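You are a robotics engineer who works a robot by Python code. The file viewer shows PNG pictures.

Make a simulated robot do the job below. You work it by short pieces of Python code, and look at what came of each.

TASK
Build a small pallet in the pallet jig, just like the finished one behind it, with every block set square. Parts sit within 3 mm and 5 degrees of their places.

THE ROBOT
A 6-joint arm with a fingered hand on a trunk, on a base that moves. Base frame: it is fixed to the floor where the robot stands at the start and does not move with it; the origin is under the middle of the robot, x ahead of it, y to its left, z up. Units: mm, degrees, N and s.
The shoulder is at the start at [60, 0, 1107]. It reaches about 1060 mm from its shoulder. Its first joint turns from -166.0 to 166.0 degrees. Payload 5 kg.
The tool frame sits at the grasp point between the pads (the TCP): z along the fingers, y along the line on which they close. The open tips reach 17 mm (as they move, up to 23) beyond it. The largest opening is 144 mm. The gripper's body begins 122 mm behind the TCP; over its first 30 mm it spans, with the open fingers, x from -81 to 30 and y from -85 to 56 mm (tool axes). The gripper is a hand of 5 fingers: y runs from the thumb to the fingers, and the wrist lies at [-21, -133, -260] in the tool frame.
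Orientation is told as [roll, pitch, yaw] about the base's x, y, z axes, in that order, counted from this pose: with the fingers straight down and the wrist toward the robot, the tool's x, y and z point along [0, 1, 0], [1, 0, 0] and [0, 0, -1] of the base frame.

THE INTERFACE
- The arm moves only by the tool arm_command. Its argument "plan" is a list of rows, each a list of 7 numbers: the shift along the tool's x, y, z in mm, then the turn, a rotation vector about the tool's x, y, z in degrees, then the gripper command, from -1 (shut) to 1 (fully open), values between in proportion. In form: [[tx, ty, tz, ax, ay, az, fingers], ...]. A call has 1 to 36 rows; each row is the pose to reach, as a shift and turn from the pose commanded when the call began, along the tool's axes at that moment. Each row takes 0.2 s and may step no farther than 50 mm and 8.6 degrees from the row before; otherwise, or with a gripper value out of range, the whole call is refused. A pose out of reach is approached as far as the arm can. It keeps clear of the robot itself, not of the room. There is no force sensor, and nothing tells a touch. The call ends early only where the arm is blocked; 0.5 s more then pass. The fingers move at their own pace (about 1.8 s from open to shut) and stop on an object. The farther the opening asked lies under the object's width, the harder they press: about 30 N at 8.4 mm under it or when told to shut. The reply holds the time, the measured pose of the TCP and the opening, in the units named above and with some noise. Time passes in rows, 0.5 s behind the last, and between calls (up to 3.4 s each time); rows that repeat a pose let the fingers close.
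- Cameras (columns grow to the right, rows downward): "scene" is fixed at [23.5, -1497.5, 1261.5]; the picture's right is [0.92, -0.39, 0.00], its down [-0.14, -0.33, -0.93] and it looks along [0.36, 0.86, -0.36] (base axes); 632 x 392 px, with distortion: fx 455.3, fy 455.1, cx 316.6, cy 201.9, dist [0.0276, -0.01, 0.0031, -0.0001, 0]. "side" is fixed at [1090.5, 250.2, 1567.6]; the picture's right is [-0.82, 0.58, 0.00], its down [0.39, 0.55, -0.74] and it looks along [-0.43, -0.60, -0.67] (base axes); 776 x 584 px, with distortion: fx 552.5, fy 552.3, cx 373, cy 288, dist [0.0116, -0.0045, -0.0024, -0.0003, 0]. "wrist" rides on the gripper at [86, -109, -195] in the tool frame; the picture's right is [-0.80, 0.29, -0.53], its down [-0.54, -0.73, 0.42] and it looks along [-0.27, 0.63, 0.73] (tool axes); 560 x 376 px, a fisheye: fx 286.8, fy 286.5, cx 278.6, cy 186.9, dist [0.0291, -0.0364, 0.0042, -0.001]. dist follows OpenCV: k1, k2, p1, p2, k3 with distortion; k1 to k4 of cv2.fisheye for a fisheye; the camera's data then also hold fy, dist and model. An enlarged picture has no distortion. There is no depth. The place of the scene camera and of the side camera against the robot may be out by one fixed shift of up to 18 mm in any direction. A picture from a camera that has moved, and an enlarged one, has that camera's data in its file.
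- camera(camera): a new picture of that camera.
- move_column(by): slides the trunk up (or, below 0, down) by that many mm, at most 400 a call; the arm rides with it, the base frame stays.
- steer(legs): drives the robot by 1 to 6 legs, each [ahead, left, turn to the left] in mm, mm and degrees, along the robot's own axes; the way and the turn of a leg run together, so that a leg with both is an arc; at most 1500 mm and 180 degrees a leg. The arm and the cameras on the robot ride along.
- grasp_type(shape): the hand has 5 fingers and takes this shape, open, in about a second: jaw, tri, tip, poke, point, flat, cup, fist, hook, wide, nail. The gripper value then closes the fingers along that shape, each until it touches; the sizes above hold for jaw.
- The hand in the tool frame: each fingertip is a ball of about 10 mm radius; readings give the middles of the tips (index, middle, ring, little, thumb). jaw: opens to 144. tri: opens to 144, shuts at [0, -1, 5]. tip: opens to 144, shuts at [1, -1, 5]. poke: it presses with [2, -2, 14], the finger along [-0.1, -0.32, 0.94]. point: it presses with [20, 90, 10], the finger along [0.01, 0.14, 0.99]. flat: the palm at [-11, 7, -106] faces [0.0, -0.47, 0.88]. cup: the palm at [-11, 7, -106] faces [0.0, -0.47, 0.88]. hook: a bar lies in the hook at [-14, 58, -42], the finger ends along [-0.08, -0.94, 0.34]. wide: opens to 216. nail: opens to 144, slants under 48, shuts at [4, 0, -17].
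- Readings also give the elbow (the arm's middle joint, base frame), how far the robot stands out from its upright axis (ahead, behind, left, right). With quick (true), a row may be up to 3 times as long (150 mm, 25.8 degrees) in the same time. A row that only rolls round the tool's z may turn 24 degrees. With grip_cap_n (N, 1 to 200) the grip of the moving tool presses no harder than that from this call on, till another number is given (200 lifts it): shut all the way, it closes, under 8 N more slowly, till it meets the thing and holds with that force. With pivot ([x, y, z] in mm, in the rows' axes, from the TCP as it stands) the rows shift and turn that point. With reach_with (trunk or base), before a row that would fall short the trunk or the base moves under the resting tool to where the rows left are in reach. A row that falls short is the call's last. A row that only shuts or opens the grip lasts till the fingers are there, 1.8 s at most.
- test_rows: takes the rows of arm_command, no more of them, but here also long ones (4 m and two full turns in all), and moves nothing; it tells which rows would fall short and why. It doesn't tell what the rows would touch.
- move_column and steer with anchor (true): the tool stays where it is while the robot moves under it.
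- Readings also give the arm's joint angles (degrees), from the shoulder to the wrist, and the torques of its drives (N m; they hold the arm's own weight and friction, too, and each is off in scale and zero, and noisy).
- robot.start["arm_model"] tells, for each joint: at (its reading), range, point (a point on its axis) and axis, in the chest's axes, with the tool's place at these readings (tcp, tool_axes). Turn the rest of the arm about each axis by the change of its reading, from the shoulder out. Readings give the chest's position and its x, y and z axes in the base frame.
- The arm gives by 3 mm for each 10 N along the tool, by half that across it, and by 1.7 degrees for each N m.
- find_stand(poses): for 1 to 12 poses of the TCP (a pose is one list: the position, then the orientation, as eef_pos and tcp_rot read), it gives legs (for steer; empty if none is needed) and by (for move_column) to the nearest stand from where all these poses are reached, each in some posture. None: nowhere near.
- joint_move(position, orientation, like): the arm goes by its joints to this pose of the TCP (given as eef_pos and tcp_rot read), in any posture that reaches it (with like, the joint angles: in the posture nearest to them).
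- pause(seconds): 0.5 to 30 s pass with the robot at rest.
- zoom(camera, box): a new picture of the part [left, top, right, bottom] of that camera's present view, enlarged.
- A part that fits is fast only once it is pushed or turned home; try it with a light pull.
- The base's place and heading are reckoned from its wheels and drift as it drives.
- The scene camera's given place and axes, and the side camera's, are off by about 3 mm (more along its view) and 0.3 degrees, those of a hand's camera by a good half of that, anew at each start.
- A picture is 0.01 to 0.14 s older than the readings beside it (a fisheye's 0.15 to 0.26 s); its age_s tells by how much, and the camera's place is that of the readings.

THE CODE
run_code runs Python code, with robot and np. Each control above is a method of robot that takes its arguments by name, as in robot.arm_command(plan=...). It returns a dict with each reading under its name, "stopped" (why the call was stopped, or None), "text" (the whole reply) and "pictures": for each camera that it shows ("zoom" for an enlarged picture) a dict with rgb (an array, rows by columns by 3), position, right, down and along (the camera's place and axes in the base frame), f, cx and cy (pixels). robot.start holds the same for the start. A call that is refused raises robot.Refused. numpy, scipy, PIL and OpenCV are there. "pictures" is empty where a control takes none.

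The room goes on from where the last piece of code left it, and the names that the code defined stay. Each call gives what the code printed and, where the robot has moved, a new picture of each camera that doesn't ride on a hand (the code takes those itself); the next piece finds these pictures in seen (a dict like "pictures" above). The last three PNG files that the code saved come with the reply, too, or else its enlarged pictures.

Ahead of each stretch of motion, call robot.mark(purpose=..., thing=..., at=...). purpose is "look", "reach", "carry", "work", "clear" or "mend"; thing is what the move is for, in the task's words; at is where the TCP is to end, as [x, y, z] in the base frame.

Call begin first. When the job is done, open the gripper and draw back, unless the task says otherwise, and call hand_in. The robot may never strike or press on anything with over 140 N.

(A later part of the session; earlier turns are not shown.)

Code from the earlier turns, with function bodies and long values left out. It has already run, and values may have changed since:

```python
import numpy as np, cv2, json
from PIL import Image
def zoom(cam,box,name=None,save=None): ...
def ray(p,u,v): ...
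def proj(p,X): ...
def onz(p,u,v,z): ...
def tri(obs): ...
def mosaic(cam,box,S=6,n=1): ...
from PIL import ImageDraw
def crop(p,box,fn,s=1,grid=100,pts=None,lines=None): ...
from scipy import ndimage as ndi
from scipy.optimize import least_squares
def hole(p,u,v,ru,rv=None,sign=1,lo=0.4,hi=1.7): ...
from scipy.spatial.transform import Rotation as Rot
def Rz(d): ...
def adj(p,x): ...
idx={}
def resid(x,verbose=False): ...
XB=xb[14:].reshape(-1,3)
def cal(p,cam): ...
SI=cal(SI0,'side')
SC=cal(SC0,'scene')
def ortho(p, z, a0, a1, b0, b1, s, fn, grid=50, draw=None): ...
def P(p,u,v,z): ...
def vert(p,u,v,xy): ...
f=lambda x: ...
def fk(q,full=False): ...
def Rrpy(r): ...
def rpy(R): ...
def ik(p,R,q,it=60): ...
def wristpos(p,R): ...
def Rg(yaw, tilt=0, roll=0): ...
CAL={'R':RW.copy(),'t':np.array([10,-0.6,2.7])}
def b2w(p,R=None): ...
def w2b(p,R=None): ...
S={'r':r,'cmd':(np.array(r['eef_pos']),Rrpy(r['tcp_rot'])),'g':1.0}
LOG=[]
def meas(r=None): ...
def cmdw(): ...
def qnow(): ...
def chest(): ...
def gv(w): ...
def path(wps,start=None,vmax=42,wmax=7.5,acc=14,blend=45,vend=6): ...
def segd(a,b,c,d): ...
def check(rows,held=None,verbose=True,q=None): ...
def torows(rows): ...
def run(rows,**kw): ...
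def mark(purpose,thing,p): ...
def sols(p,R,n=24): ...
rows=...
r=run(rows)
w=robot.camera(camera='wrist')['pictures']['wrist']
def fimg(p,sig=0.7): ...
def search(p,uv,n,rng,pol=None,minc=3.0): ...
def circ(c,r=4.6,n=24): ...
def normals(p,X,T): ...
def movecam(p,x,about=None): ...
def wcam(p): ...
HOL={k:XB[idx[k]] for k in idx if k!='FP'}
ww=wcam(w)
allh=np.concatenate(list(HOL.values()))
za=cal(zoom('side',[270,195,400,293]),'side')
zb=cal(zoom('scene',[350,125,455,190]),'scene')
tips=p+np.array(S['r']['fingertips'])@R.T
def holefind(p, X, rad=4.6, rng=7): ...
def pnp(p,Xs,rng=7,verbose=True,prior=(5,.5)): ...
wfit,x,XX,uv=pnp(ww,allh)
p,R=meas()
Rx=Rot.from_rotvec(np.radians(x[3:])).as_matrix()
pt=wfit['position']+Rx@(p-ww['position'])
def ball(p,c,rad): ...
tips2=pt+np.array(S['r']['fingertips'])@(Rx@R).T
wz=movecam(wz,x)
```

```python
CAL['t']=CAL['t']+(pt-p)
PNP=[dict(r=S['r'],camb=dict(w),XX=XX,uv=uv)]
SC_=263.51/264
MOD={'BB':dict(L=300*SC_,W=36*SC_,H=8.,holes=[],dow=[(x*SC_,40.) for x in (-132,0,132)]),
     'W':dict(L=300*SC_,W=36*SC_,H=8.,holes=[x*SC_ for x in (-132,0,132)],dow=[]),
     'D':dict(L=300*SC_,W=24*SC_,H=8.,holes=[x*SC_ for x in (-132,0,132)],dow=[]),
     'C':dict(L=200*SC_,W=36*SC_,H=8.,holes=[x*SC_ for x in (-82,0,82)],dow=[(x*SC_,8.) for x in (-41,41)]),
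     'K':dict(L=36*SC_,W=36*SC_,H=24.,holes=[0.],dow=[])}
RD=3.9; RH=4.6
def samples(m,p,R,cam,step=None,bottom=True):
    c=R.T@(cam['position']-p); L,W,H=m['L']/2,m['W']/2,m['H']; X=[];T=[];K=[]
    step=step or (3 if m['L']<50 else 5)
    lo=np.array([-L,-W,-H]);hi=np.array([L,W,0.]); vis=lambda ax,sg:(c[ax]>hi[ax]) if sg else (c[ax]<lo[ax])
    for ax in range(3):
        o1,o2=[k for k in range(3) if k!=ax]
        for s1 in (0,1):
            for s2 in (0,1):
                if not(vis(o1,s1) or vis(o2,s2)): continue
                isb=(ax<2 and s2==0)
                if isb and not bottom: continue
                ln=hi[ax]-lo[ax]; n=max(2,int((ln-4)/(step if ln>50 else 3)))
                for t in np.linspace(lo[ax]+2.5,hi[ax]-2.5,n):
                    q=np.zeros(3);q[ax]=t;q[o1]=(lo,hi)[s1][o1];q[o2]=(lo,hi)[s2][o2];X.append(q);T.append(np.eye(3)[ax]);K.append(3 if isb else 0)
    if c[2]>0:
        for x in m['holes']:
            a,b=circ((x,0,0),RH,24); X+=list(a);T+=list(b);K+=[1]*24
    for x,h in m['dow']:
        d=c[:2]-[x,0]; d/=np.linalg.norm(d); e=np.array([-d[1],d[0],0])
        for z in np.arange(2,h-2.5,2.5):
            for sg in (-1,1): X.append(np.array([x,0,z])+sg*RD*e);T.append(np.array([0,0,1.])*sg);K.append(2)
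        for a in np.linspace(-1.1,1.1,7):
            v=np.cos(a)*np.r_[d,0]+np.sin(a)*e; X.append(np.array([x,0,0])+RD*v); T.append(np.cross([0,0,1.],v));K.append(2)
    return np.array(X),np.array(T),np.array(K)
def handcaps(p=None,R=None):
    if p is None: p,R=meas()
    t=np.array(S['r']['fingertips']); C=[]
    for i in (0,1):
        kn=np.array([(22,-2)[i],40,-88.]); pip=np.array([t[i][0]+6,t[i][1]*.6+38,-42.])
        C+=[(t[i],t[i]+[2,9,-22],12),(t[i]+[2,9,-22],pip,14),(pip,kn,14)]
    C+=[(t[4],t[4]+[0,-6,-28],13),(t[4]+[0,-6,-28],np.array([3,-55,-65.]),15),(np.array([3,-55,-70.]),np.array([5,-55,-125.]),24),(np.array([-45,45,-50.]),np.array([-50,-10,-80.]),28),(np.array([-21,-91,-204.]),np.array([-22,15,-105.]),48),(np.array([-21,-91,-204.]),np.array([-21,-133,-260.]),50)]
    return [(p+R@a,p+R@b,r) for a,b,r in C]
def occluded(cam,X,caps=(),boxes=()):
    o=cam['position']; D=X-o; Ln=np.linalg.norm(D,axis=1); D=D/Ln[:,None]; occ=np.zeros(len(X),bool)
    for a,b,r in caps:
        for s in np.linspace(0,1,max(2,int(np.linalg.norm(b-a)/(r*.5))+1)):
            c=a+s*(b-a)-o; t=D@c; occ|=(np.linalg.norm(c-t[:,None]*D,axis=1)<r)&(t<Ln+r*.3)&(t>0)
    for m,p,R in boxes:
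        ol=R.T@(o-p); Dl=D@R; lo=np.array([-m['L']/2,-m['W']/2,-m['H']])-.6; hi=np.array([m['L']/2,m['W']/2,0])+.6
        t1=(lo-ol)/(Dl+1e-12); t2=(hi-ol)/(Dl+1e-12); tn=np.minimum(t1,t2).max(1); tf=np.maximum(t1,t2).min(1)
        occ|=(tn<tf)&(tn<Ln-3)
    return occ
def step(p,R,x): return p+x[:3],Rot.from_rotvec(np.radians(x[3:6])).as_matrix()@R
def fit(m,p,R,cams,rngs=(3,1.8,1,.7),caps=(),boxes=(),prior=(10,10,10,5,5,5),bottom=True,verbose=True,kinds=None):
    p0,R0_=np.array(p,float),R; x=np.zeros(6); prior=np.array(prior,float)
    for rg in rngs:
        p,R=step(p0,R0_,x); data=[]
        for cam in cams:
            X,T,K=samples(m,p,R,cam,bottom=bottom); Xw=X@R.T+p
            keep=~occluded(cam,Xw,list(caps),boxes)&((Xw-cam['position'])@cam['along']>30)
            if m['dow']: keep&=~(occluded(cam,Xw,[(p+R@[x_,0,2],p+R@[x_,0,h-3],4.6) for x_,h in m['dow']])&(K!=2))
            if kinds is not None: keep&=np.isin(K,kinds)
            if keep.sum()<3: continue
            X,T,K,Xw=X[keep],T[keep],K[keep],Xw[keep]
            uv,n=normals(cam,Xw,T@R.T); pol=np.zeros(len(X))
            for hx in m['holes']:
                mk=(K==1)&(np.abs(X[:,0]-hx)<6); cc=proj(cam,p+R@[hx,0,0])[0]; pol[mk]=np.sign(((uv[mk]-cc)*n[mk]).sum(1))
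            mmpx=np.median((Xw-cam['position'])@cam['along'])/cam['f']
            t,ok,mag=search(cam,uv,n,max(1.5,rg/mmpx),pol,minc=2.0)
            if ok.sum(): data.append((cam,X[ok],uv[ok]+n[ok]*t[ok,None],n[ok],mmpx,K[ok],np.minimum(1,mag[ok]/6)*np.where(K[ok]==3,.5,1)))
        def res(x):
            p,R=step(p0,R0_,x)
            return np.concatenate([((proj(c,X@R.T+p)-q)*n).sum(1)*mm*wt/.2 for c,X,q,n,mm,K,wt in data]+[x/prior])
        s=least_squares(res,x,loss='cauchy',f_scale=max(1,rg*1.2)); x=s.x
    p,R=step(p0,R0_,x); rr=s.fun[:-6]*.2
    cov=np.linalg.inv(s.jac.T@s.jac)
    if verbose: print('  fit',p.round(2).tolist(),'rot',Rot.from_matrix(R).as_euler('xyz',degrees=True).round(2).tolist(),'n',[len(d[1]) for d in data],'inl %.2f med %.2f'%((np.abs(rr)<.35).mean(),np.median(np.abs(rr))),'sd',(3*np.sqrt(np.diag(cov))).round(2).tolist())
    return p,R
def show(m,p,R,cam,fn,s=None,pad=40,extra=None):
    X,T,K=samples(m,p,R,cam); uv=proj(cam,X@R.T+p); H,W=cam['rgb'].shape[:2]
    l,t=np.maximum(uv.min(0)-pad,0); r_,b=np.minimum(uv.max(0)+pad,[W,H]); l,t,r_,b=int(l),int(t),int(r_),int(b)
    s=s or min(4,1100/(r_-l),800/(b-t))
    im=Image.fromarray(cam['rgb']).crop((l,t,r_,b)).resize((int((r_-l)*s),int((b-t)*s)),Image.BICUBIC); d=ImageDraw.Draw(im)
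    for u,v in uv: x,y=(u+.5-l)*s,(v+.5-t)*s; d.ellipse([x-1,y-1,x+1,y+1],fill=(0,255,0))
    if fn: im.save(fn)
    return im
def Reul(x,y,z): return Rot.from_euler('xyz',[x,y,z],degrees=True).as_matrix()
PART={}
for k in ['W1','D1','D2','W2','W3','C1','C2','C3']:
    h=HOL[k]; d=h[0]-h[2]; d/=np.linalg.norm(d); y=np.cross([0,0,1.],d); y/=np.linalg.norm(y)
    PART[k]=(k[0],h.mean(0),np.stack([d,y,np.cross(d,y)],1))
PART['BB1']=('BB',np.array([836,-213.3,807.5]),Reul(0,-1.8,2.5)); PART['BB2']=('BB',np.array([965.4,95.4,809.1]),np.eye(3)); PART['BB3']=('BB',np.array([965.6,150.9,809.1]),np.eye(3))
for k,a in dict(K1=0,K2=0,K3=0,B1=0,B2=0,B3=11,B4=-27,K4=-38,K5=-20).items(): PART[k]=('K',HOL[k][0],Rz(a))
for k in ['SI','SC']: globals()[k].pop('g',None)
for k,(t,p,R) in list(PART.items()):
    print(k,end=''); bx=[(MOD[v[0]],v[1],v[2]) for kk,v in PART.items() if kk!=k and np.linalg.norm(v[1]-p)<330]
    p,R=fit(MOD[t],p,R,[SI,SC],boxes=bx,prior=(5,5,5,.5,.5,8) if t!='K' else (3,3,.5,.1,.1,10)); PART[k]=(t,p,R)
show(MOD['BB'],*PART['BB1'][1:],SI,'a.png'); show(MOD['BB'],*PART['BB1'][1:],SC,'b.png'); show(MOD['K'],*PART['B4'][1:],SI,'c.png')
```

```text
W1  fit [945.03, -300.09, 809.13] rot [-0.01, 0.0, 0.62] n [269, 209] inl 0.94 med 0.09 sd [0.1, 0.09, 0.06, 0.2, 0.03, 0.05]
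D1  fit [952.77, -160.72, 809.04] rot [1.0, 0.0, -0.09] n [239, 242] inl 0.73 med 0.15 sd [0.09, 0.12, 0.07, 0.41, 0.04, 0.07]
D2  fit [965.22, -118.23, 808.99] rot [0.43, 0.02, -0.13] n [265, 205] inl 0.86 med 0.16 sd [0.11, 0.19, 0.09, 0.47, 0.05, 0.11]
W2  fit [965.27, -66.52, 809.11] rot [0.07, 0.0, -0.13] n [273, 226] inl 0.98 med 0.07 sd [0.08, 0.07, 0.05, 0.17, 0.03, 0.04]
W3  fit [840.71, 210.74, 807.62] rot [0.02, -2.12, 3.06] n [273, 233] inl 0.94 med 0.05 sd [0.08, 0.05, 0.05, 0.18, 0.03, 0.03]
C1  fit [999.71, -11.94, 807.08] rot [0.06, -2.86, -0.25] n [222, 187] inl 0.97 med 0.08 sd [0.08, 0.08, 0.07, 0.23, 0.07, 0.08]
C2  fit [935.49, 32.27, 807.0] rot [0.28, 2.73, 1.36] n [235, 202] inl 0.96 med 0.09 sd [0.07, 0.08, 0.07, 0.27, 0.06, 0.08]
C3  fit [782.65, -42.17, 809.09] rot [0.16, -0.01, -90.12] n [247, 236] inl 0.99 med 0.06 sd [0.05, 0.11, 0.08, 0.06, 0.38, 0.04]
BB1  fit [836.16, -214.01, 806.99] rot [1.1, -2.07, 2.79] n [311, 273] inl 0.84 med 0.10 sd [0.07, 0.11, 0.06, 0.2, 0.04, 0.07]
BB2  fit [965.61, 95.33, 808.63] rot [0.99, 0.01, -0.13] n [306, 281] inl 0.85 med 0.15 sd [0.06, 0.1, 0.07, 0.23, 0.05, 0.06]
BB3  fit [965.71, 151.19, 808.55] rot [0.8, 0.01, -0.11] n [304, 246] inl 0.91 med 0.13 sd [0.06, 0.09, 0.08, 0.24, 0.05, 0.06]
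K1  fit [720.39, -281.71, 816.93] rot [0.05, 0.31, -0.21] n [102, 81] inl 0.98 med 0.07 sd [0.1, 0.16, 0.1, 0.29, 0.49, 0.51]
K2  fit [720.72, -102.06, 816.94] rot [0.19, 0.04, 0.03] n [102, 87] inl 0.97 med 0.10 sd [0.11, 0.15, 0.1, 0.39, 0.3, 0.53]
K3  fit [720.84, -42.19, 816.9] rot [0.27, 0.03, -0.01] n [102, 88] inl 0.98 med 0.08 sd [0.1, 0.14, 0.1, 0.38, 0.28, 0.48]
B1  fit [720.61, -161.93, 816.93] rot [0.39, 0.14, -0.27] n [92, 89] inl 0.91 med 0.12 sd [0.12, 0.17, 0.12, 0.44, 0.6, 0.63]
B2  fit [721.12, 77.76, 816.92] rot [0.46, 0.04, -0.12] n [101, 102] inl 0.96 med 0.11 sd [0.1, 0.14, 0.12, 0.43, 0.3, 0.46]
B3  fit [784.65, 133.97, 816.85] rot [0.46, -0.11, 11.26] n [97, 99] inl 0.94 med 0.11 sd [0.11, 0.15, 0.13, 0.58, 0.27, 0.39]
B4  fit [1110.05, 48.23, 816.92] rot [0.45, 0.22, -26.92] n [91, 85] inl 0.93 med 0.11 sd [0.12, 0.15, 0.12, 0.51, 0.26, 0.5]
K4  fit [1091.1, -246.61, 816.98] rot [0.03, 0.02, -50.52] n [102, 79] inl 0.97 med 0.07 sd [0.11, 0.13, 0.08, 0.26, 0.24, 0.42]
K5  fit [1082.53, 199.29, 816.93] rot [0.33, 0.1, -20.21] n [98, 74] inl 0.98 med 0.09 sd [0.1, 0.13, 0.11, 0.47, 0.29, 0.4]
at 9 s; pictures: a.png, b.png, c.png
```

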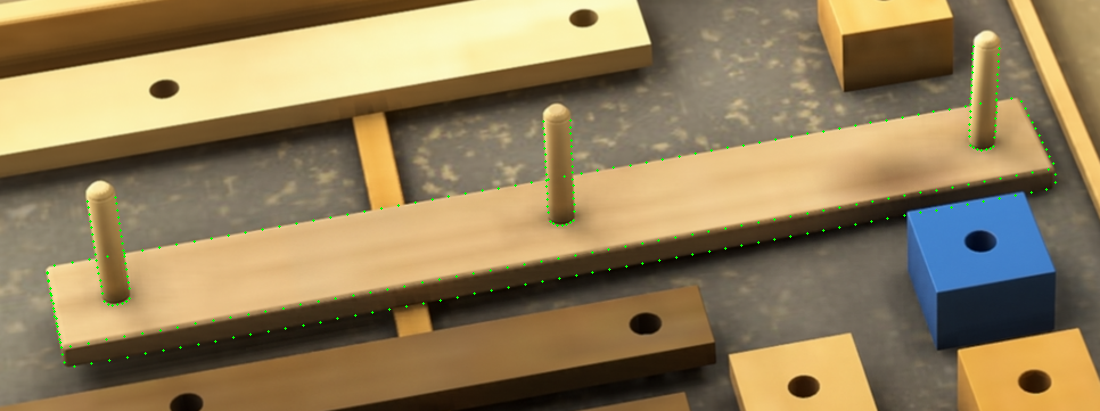

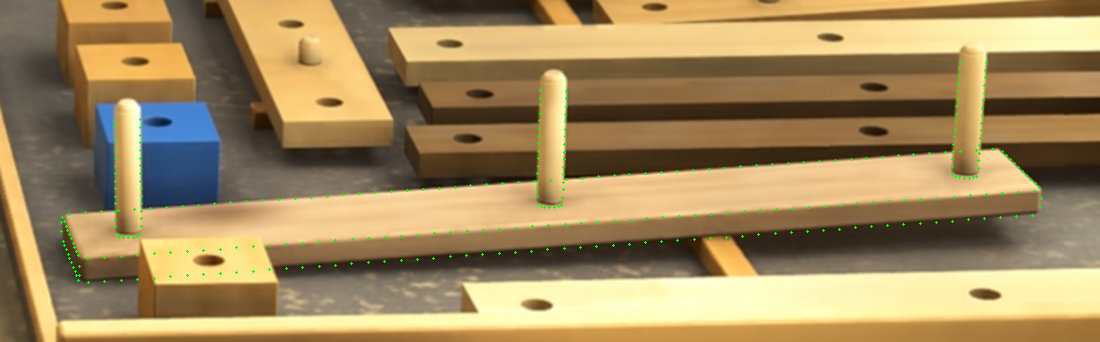

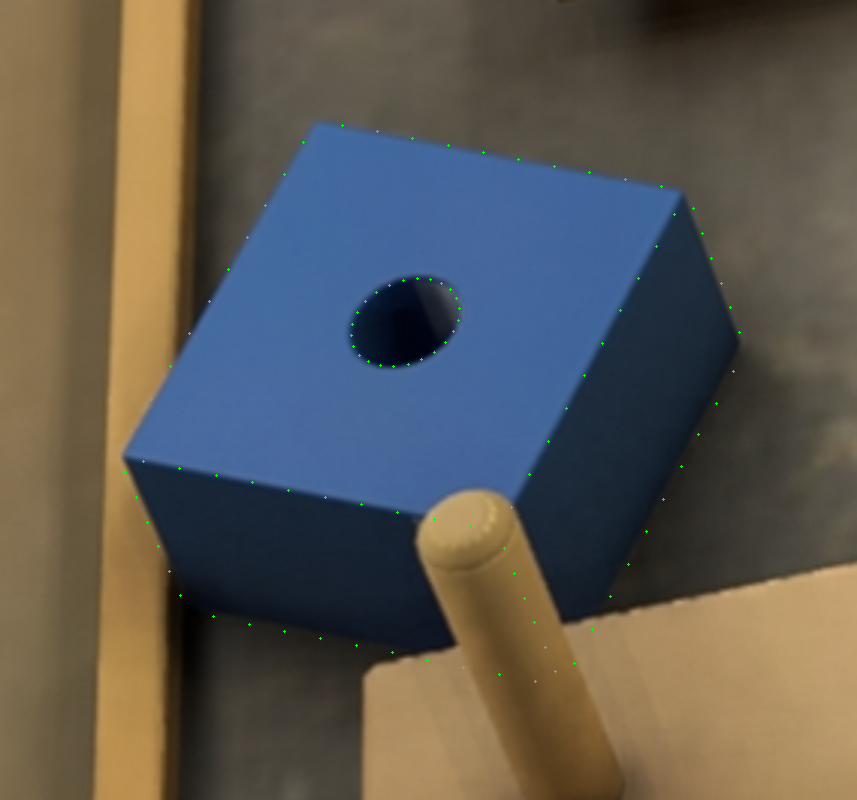

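```python
def edgeoff(cam,A,B,dirn,rng=1.5,n=40):
    # offset of an edge along a 3D direction
    X=A+np.linspace(0,1,n)[:,None]*(np.array(B)-A); T=np.tile((np.array(B)-A)/np.linalg.norm(np.array(B)-A),(n,1))
    uv,nn=normals(cam,X,T); k=((proj(cam,X+np.array(dirn,float))-uv)*nn).sum(1)
    t,ok,m=search(cam,uv,nn,max(2,rng*np.abs(k).mean()),minc=1)
    return round(float(np.median((t/k)[ok])),2) if ok.any() else None
for k in ['K3','B2','B3','K5','W2','C3','D2','W3']:
    t,p,R=PART[k]; m=MOD[t]; L,W,H=m['L']/2,m['W']/2,m['H']; f=lambda *v:p+R@np.array(v,float)
    if k=='C3': print(k,'H',edgeoff(SI,f(-L,-W+3,-H),f(-L,W-3,-H),(0,0,-1)),edgeoff(SC,f(L,-W+3,-H),f(L,W-3,-H),(0,0,-1))); continue
    print(k,'dH side',edgeoff(SI,f(-L+3,W,-H),f(L-3,W,-H),(0,0,-1),2),'scene',edgeoff(SC,f(-L+3,-W,-H),f(L-3,-W,-H),(0,0,-1),2),'dW',edgeoff(SI,f(-L+3,W,0),f(L-3,W,0),(0,1,0)),edgeoff(SI,f(-L+3,-W,0),f(L-3,-W,0),(0,-1,0)))
# dowel radius and tip
t,p,R=PART['BB3']
for x,h in MOD['BB']['dow']:
    c=np.array([p[0]+x,151.0,809.1]); d=SI['position'][:2]-c[:2]; d/=np.linalg.norm(d); e=np.array([-d[1],d[0],0])
    print('dowel r',[edgeoff(SI,c+sg*4*e+[0,0,10],c+sg*4*e+[0,0,35],sg*e) for sg in (-1,1)])
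crop(SI,[700,1950,880,2120],'a.png',s=5,pts=proj(SI,[[965.6,151,z] for z in (809.1,845,847,849,851)]))
crop(SC,[740,330,880,450],'b.png',s=6,pts=proj(SC,[PART['BB1'][1]+Reul(0,-2.07,2.8)@[0,0,z] for z in (0.5,36.5,38.5,40.5,42.5)]))
# jig stops: centroid of red blobs
for cam,nm in ((SI,'side'),(SC,'scene')):
    im=cam['rgb'].astype(float); red=(im[...,0]>1.9*im[...,1])&(im[...,2]>0.7*im[...,1])&(im[...,0]>50)
    lab,n=ndi.label(red); out=[]
    for i,sl in enumerate(ndi.find_objects(lab)):
        a=(lab[sl]==i+1).sum()
        if a>400:
            v,u=ndi.center_of_mass(lab==i+1); q=onz(cam,u,v,826)
            if 520<q[0]<780 and -730<q[1]<-370: out.append((int(a),q[:2].round(1).tolist()))
    print(nm,sorted(out,key=lambda o:(round(o[1][1]/100),o[1][0])))
crop(SI,[1100,560,1400,720],'c.png',s=4)
```

```text
K3 dH side -0.32 scene 0.35 dW -0.03 -0.06
B2 dH side -0.7 scene -0.27 dW -0.02 -0.03
B3 dH side -0.3 scene 1.06 dW -0.08 -0.11
K5 dH side -1.14 scene -0.51 dW -0.08 -0.1
W2 dH side 0.89 scene -0.47 dW 0.02 0.08
C3 H 0.99 1.05
D2 dH side 0.91 scene -1.73 dW 0.21 0.84
W3 dH side 0.8 scene 0.71 dW -0.02 0.02
dowel r [-0.41, -0.04]
dowel r [-0.05, -0.08]
dowel r [-0.09, -0.01]
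side [(1126, [543.6, -674.6]), (18041, [658.4, -697.4]), (1455, [544.1, -425.3]), (1447, [592.9, -425.5]), (1391, [625.6, -425.3]), (14746, [652.4, -393.6]), (1485, [674.4, -424.8]), (1423, [707.1, -424.6]), (1291, [755.6, -425.4])]
scene [(2450, [542.7, -677.3]), (2415, [591.6, -677.1]), (2456, [624.4, -677.3]), (33250, [647.9, -710.6]), (2478, [673.3, -677.3]), (2406, [706.3, -677.2]), (2406, [755.1, -677.8]), (22143, [648.4, -404.4])]
at 9 s; pictures: a.png, b.png, c.png
```

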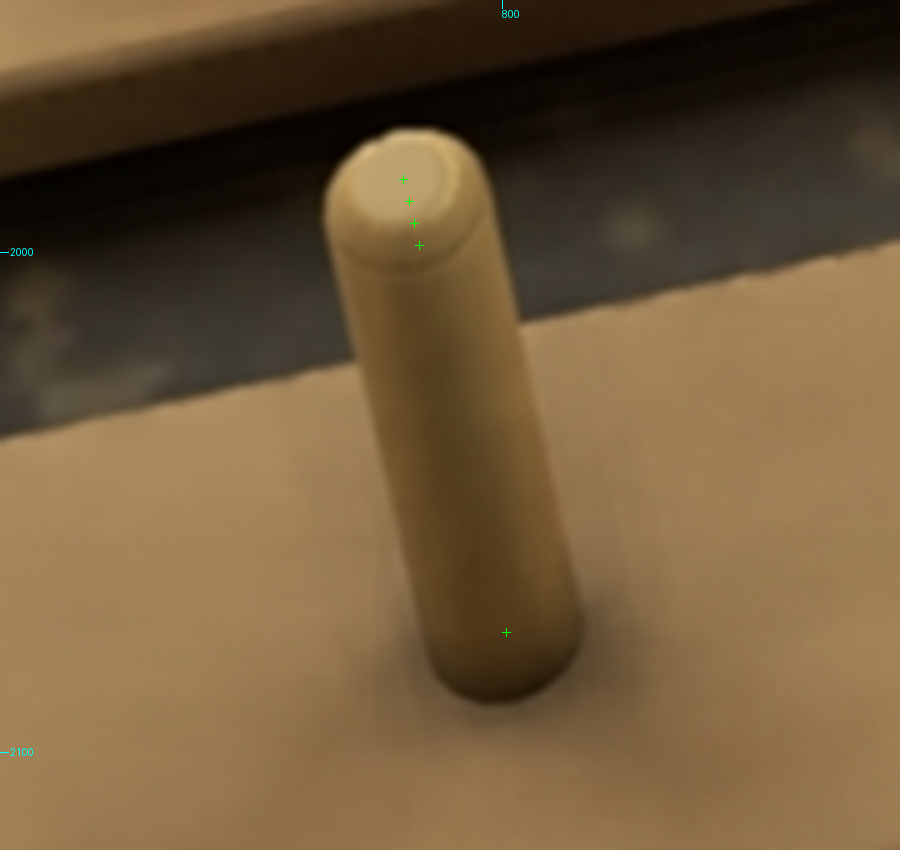

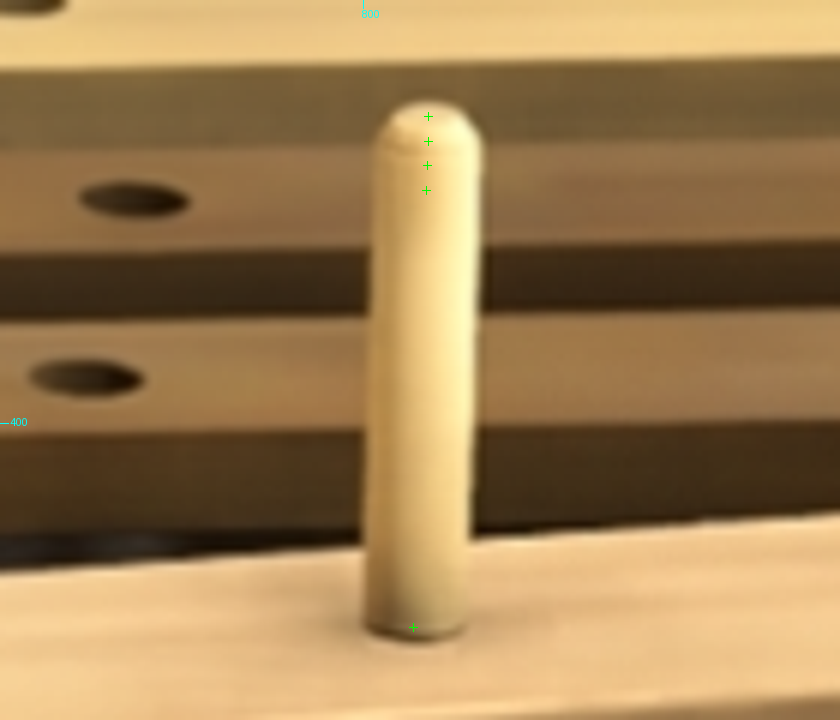

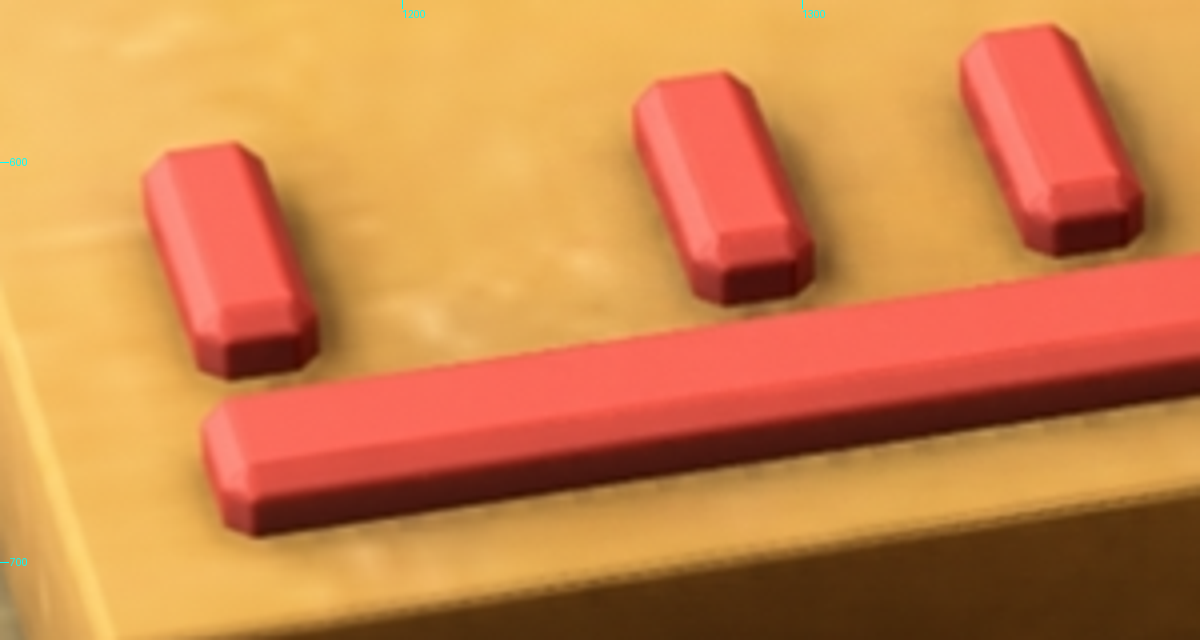

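```python
for k in ('W','D','C','BB'): MOD[k]['H']=9.
MOD['D']['W']=25.; MOD['BB']['dow']=[(x,42.) for x,h in MOD['BB']['dow']]; MOD['C']['dow']=[(x,9.) for x,h in MOD['C']['dow']]
MOD['BB'].update(L=300*SC_-.5,W=36*SC_-.5,H=8.5); RD=3.85
p,R=meas(); ww=wcam(w)
def camR(c): return np.stack([c['right'],c['down'],c['along']],1)
HE=(R.T@(ww['position']-p),R.T@camR(ww))
def toolfromcam(c): R=camR(c)@HE[1].T; return c['position']-R@HE[0],R
pt,Rt=toolfromcam(wfit); print(pt,rpy(Rt))
JA=[567.45,649.3,731.15]; JB=-550.7; JZ=821.6
def corr_to(true_now,goal):
    # command that moves a body from its seen pose to the goal
    pc,Rc=cmdw(); D=goal[1]@true_now[1].T
    return goal[0]+D@(pc-true_now[0]),D@Rc
g=corr_to((pt,Rt),(np.array([836.2,-216.3,810.3]),Rg(-87.2)))
print(g[0],rpy(g[1]))
rows=path([dict(p=g[0]+[0,0,35],R=g[1],w=40),dict(p=g[0],v=14)],vend=4)
check(rows)
mark('reach','bottom board of the pallet',g[0])
r=run(rows); print(r['fingertips'])
def wrist(): 
    w=robot.camera(camera='wrist')['pictures']['wrist']; return wcam(w)
def wzoom(box): return wcam(robot.zoom(camera='wrist',box=box)['pictures']['zoom'])
def look(cam,X,minw=None):
    base=cal(robot.start['pictures'][cam],cam); uv=proj(base,X); H,W=base['rgb'].shape[:2]
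    l,t=uv.min(0)-3; r_,b=uv.max(0)+3; w_=max(r_-l,(b-t)*W/H,minw or W/6); h_=w_*H/W; cx,cy=(l+r_)/2,(t+b)/2
    cx=np.clip(cx,w_/2,W-w_/2); cy=np.clip(cy,h_/2,H-h_/2)
    return cal(robot.zoom(camera=cam,box=[float(cx-w_/2),float(cy-h_/2),float(cx+w_/2),float(cy+h_/2)])['pictures']['zoom'],cam)
def save(c,fn,s=1): Image.fromarray(c['rgb']).resize((int(c['rgb'].shape[1]*s),int(c['rgb'].shape[0]*s)),Image.BICUBIC).save(fn)
save(look('side',[g[0]]),'a.png'); save(look('scene',[g[0]]),'b.png',1.3); save(wzoom([215,175,345,325]),'c.png',1.3)
```

```text
[ 832.6 -211.   879.4] [ -0.1   0.4 -87.2]
[ 836.9 -217.8  811. ] [  0.1  -0.4 -87.5]
rows 6 qmin [  5.9  41.   85.5 -65.6  61.6  91.5] qmax [  6.2  47.2  86.4 -63.8  66.   97.8] 
  qend [  6.2  47.2  85.5 -65.6  61.6  97.8] min|q5| 61.6 ikerr 0.0 maxdq 1.9 reach 615.0 clear 194 (5, 4)
t 10.3 at [ 839.3 -215.1  811.6] [ -0.1  -0.2 -87.4] err [2.4 2.7 0.6] [0.17, 0.17, 0.11] w 38.8 stopped None
[[11.8, 31.1, 6.0], [-12.5, 29.9, 6.8], [-35.4, -9.1, -78.3], [-52.7, -11.8, -88.4], [0.2, -31.3, 4.0]]
at 10 s; pictures: scene, side, a.png, b.png, c.png
```

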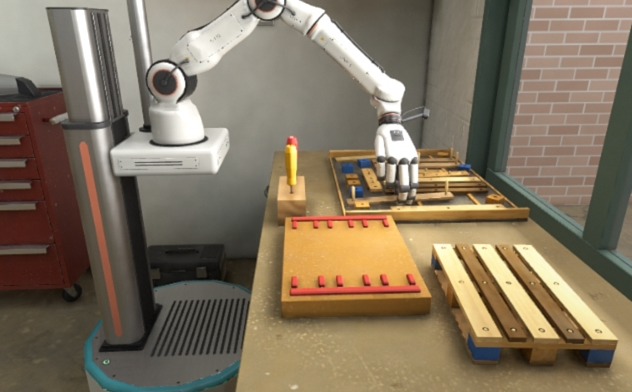

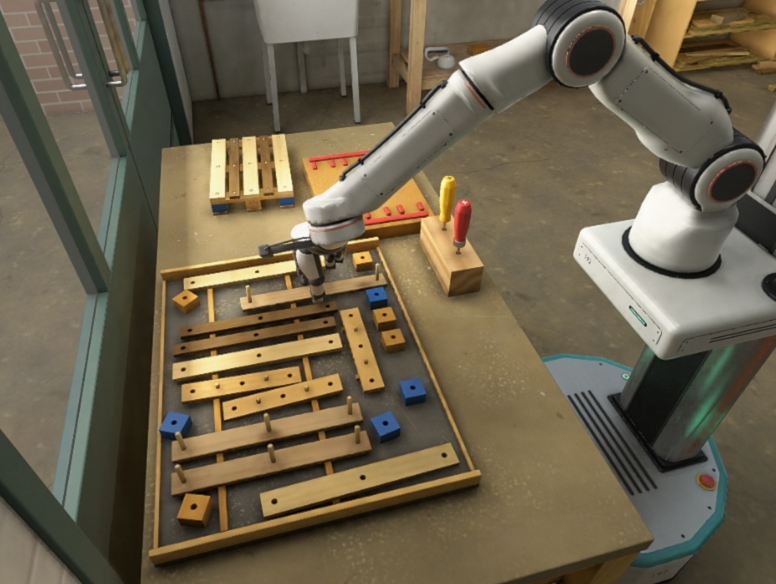

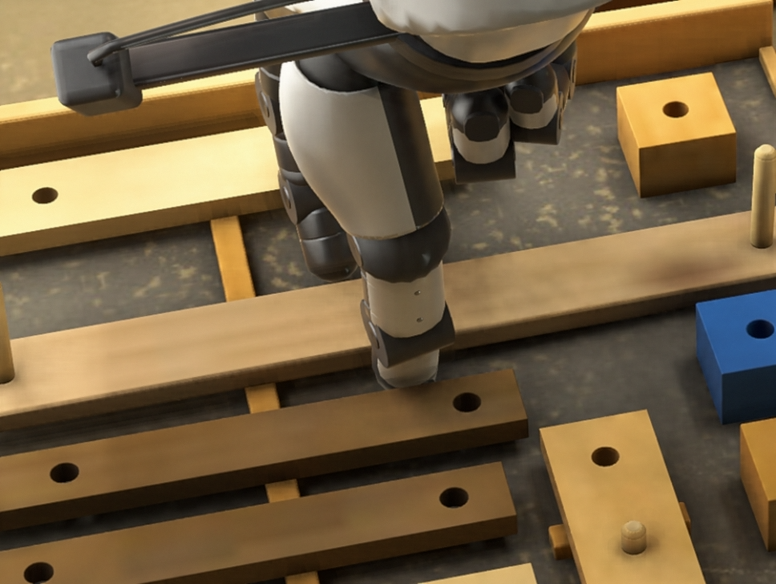

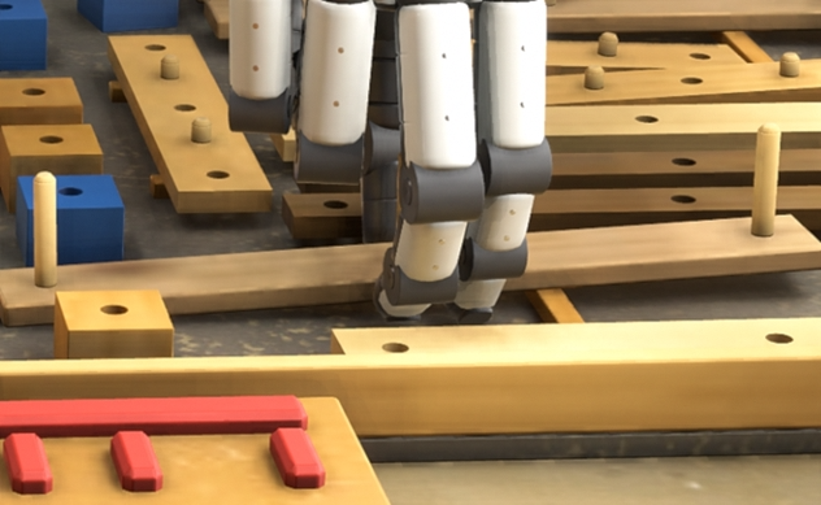

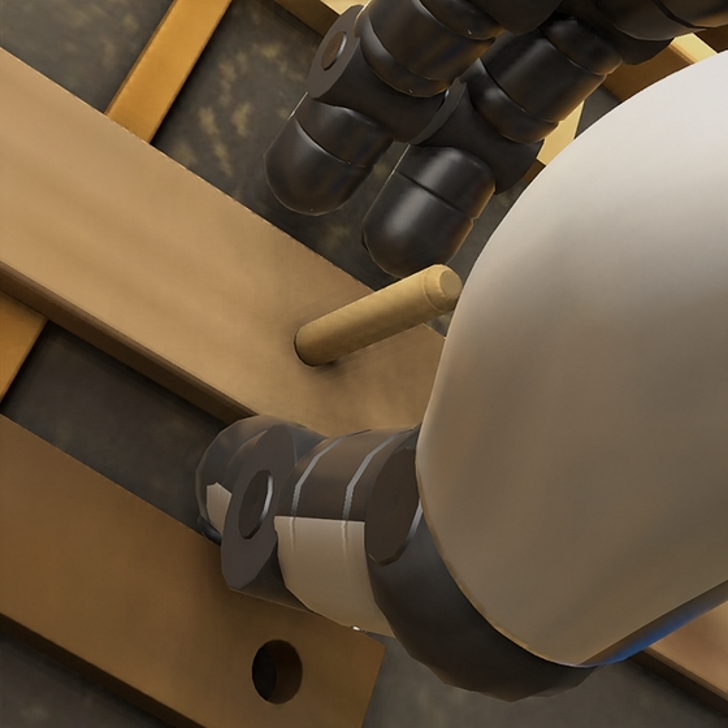

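```python
def holes_all(excl=()):
    return np.array([p+R@[x,0,0] for k,(t,p,R) in PART.items() if k not in excl for x in MOD[t]['holes']])
def where(excl=(),extra=None,rng=5):
    wb=robot.camera(camera='wrist')['pictures']['wrist']; ww=wcam(wb)
    H=holes_all(excl); H=H[(H-ww['position'])@ww['along']>40]; H=H[~occluded(ww,H,handcaps())]
    wf,x,XX,uv=pnp(ww,H,rng=rng); pt,Rt=toolfromcam(wf); pn,Rn=toolfromcam(ww); p,R=meas(); pc,Rc=cmdw()
    print(' true tcp',pt,rpy(Rt).round(2).tolist(),'| vs cam-reading',pt-pn,'vs reading',pt-p,'vs cmd',pt-pc)
    PNP.append(dict(r=S['r'],camb=wb,XX=XX,uv=uv,cmd=S['cmd']))
    return pt,Rt,wf,x
pt,Rt,wf,x=where()
tips2=pt+np.array(S['r']['fingertips'])@Rt.T; print(tips2)
wz=movecam(wzoom([215,175,345,325]),x); za=look('side',[pt]); zb=look('scene',[pt])
caps=handcaps(pt,Rt)
pb,Rb=fit(MOD['BB'],*PART['BB1'][1:],[wf,za,zb],caps=caps)
crop(wz,[0,0,560,560],'c.png',s=1.6,lines=[ball(wz,t,10) for t in tips2[[0,1,4]]]); crop(za,[250,200,550,450],'a.png',s=3,lines=[ball(za,t,10) for t in tips2[[0,1,4]]]); crop(zb,[250,150,430,290],'b.png',s=4,lines=[ball(zb,t,10) for t in tips2[[0,1,4]]])
print(((tips2-pb)@Rb)[[0,1,4]])
```

```text
pnp 8 [-1.88, -0.37, 3.06, 0.17, 0.02, 0.21] res px [0.14, 0.01, 0.11, 0.11, 0.28, 0.2, 0.3, 0.08]
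 true tcp [ 837.1 -216.1  814.2] [-0.09, -0.1, -87.19] | vs cam-reading [-1.5 -0.1  2.7] vs reading [-2.1 -1.   2.6] vs cmd [0.3 1.7 3.2]
[[ 850.4 -246.5  808.2]
 [ 826.1 -246.5  807.4]
 [ 801.5 -208.6  892.5]
 [ 784.1 -206.7  902.6]
 [ 835.8 -184.8  810.1]]
  fit [836.19, -214.17, 807.08] rot [1.31, -2.09, 2.8] n [165, 166, 183] inl 0.83 med 0.12 sd [0.09, 0.1, 0.07, 0.24, 0.05, 0.06]
[[ 12.7 -33.    1.4]
 [-11.6 -31.8   1.5]
 [  1.2  29.4   2.3]]
at 10 s; pictures: c.png, a.png, b.png
```

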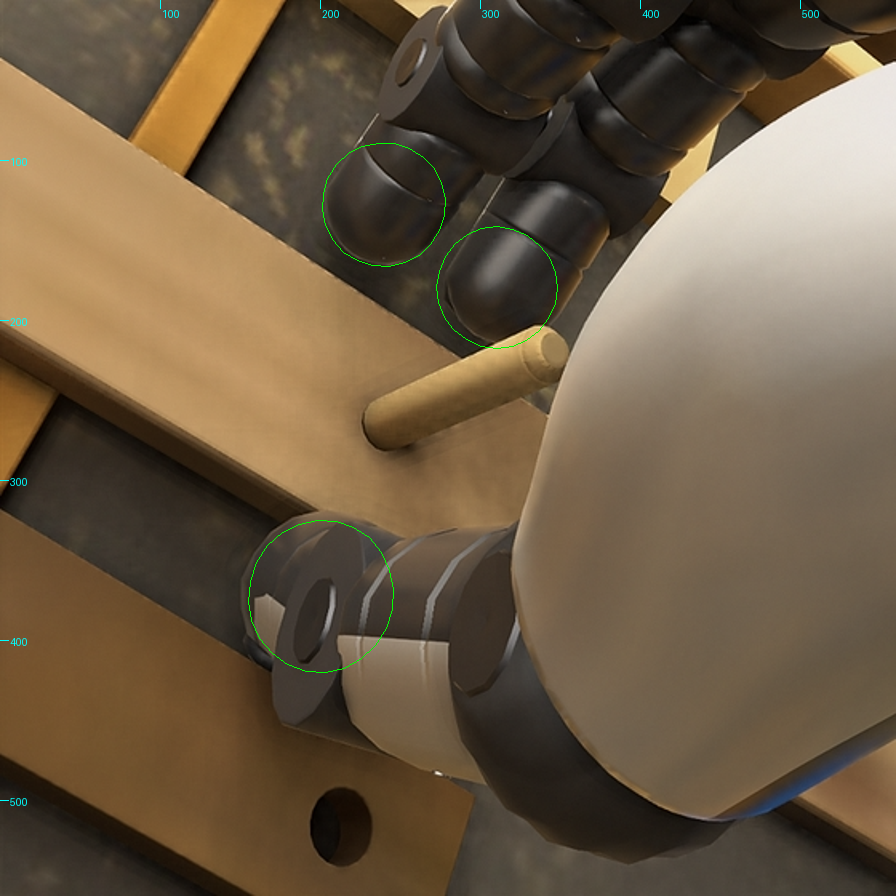

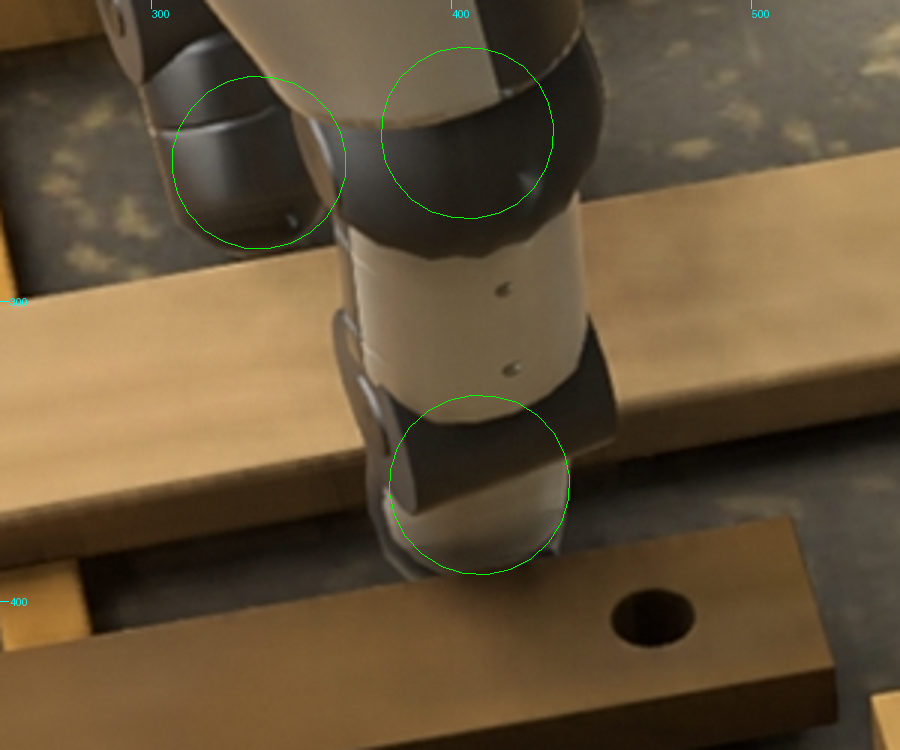

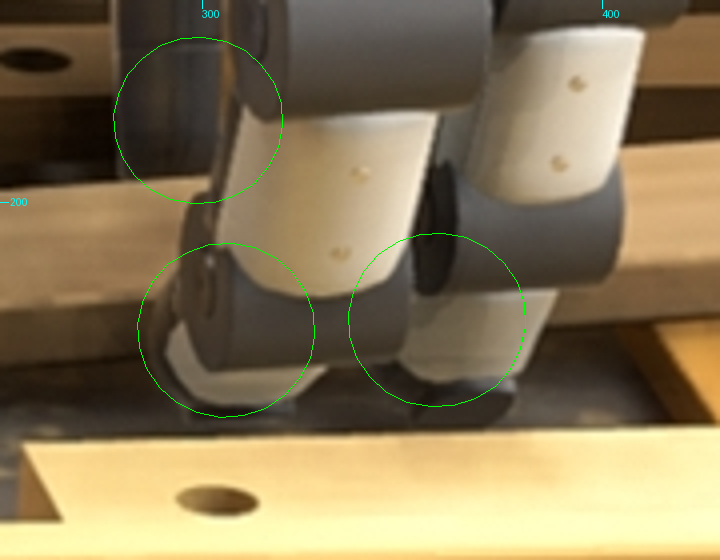

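```python
print(LOG[-1])
za2=look('side',[PART['D1'][1]+[-150,0,0],PART['D1'][1]+[150,0,0],PART['D2'][1]+[150,20,0]]); zb2=look('scene',[PART['D1'][1]+[-150,0,0],PART['D1'][1]+[150,0,0]])
for k in ['D1','D2']:
    print(k,PART[k][1]); fit(MOD['D'],*PART[k][1:],[za2,zb2],caps=caps,boxes=[(MOD[v[0]],v[1],v[2]) for kk,v in PART.items() if kk!=k],bottom=False)
for i in range(2):
    rr=robot.camera(camera='wrist'); wb=rr['pictures']['wrist']; print(rr['text'][:300],wb['position'])
    pt,Rt,wf,x=where()
crop(wf,[0,0,560,376],'c.png',s=2,pts=proj(wf,PNP[-1]['XX']))
```

```text
time_s: 10.3
eef_pos: [700.3, -497.7, 808.8]
tcp_rot: [-0.1, -0.2, -108.1]
gripper_width: 38.8
shape: tri
fingertips: [[11.8, 31.1, 6.0], [-12.5, 29.9, 6.8], [-35.4, -9.1, -78.3], [-52.7, -11.8, -88.4], [0.2, -31.3, 4.0]]
joint angles: [5.9, 47.7, 0.0, 84.5, -65.2, 62.3, 96.9]
joint torques: [-0.92, -33.99, -0.41, -20.02, -2.48, 0.19, -0.17]
elbow: [425.7, -217.0, 1316.0]
joints allow a turn about the tool's z of: [70.0, -60.0]
trunk travel left (down, up): [-516.0, 74.0]
robot x, y, heading: [109.1, -66.4, -20.3]
stands out: [803.0, 319.0, 319.0, 319.0]
chest position: [112.4, -68.8, 1107.1]
chest axes: [[0.937, -0.3493, -0.0016], [0.3493, 0.937, 0.0], [0.0016, -0.0005, 1.0]]
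D1 [ 952.8 -160.7  809. ]
  fit [952.89, -160.71, 809.02] rot [0.29, 0.02, -0.22] n [207, 134] inl 0.96 med 0.03 sd [0.11, 0.09, 0.07, 0.26, 0.05, 0.06]
D2 [ 965.2 -118.2  809. ]
  fit [965.3, -118.65, 808.97] rot [0.23, -0.02, -0.09] n [208, 133] inl 0.98 med 0.03 sd [0.1, 0.09, 0.07, 0.26, 0.05, 0.06]
taken [ 814.7 -420.2 1002.2]
pnp 8 [-1.88, -0.38, 3.07, 0.18, 0.02, 0.21] res px [0.14, 0.0, 0.11, 0.11, 0.27, 0.21, 0.3, 0.08]
 true tcp [ 837.1 -216.   814.2] [-0.09, -0.1, -87.19] | vs cam-reading [-1.5 -0.1  2.7] vs reading [-2.1 -1.   2.6] vs cmd [0.3 1.7 3.2]
taken [ 814.7 -420.2 1002.2]
pnp 8 [-1.89, -0.38, 3.07, 0.18, 0.02, 0.21] res px [0.14, 0.01, 0.11, 0.11, 0.27, 0.2, 0.31, 0.08]
 true tcp [ 837.1 -216.1  814.2] [-0.09, -0.1, -87.19] | vs cam-reading [-1.6 -0.1  2.7] vs reading [-2.1 -1.   2.6] vs cmd [0.3 1.7 3.2]
at 10 s; pictures: c.png
```

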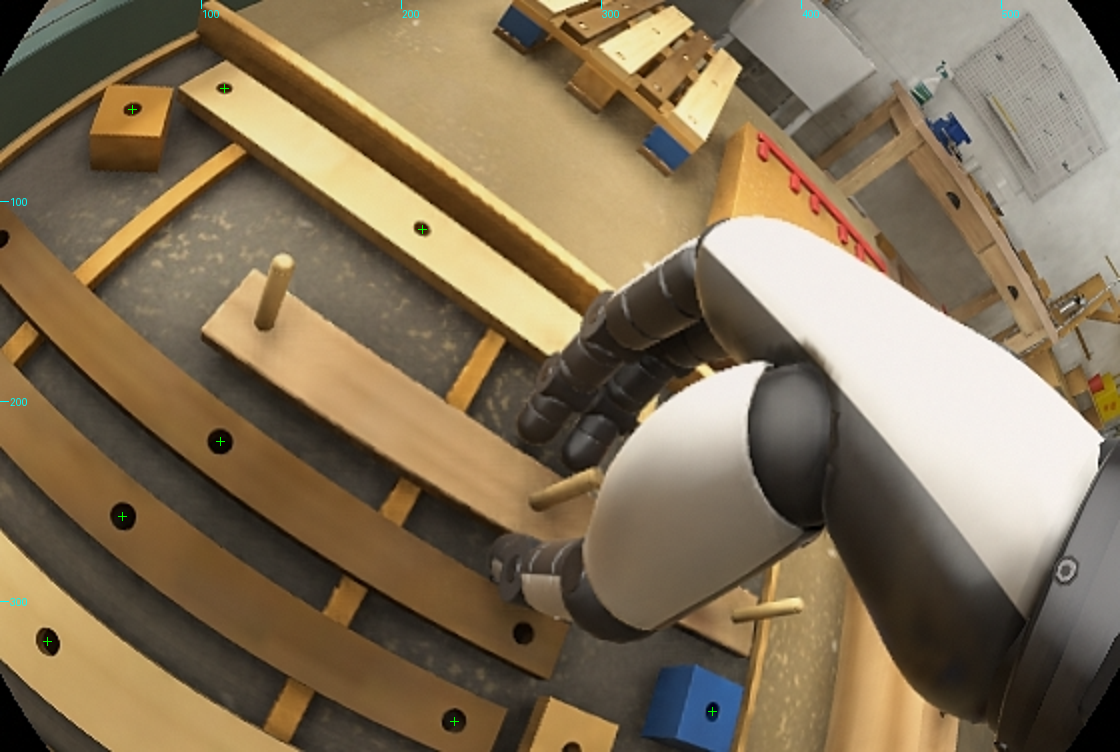

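```python
r=robot.pause(seconds=0.5); S['r']=r; print(r['text'][:420])
p,R=meas(); print(p,p-cmdw()[0],rpy(R))
PNP.clear()
pt,Rt,wf,x=where()
tips2=pt+np.array(S['r']['fingertips'])@Rt.T; print(((tips2-pb)@Rb)[[0,1,4]])
wz=movecam(wzoom([215,175,345,325]),x); za=look('side',[pt]); zb=look('scene',[pt])
crop(wz,[0,0,560,560],'c.png',s=1.6,lines=[ball(wz,t,10) for t in tips2[[0,1,4]]]); crop(za,[250,200,550,450],'a.png',s=3,lines=[ball(za,t,10) for t in tips2[[0,1,4]]]); crop(zb,[250,150,430,290],'b.png',s=4,lines=[ball(zb,t,10) for t in tips2[[0,1,4]]])
```

```text
time_s: 10.8
eef_pos: [700.4, -497.7, 809.1]
tcp_rot: [0.0, -0.3, -108.1]
gripper_width: 38.8
shape: tri
fingertips: [[11.8, 31.1, 6.0], [-12.5, 29.9, 6.8], [-35.4, -9.1, -78.3], [-52.7, -11.8, -88.4], [0.2, -31.3, 4.0]]
joint angles: [5.9, 47.6, 0.0, 84.5, -65.3, 62.2, 97.0]
joint torques: [-0.55, -34.21, -0.47, -19.83, -2.37, 0.19, -0.21]
elbow: [425.7, -217.0, 1316.0]
trunk travel left (down, up): [-516.0, 74.0]
r
[ 839.3 -215.   811.9] [2.5 2.7 0.9] [  0.   -0.3 -87.4]
pnp 8 [-1.07, -0.6, -0.03, 0.2, -0.03, 0.17] res px [0.17, 0.02, 0.4, 0.24, 0.35, 0.13, 0.22, 0.09]
 true tcp [ 838.1 -216.1  811.3] [0.01, -0.09, -87.22] | vs cam-reading [-0.6 -0.2 -0.5] vs reading [-1.3 -1.  -0.6] vs cmd [1.2 1.7 0.3]
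[[ 13.5 -33.1  -1.4]
 [-10.8 -31.9  -1.4]
 [  2.   29.3  -0.6]]
at 11 s; pictures: scene, side, c.png, a.png, b.png
```

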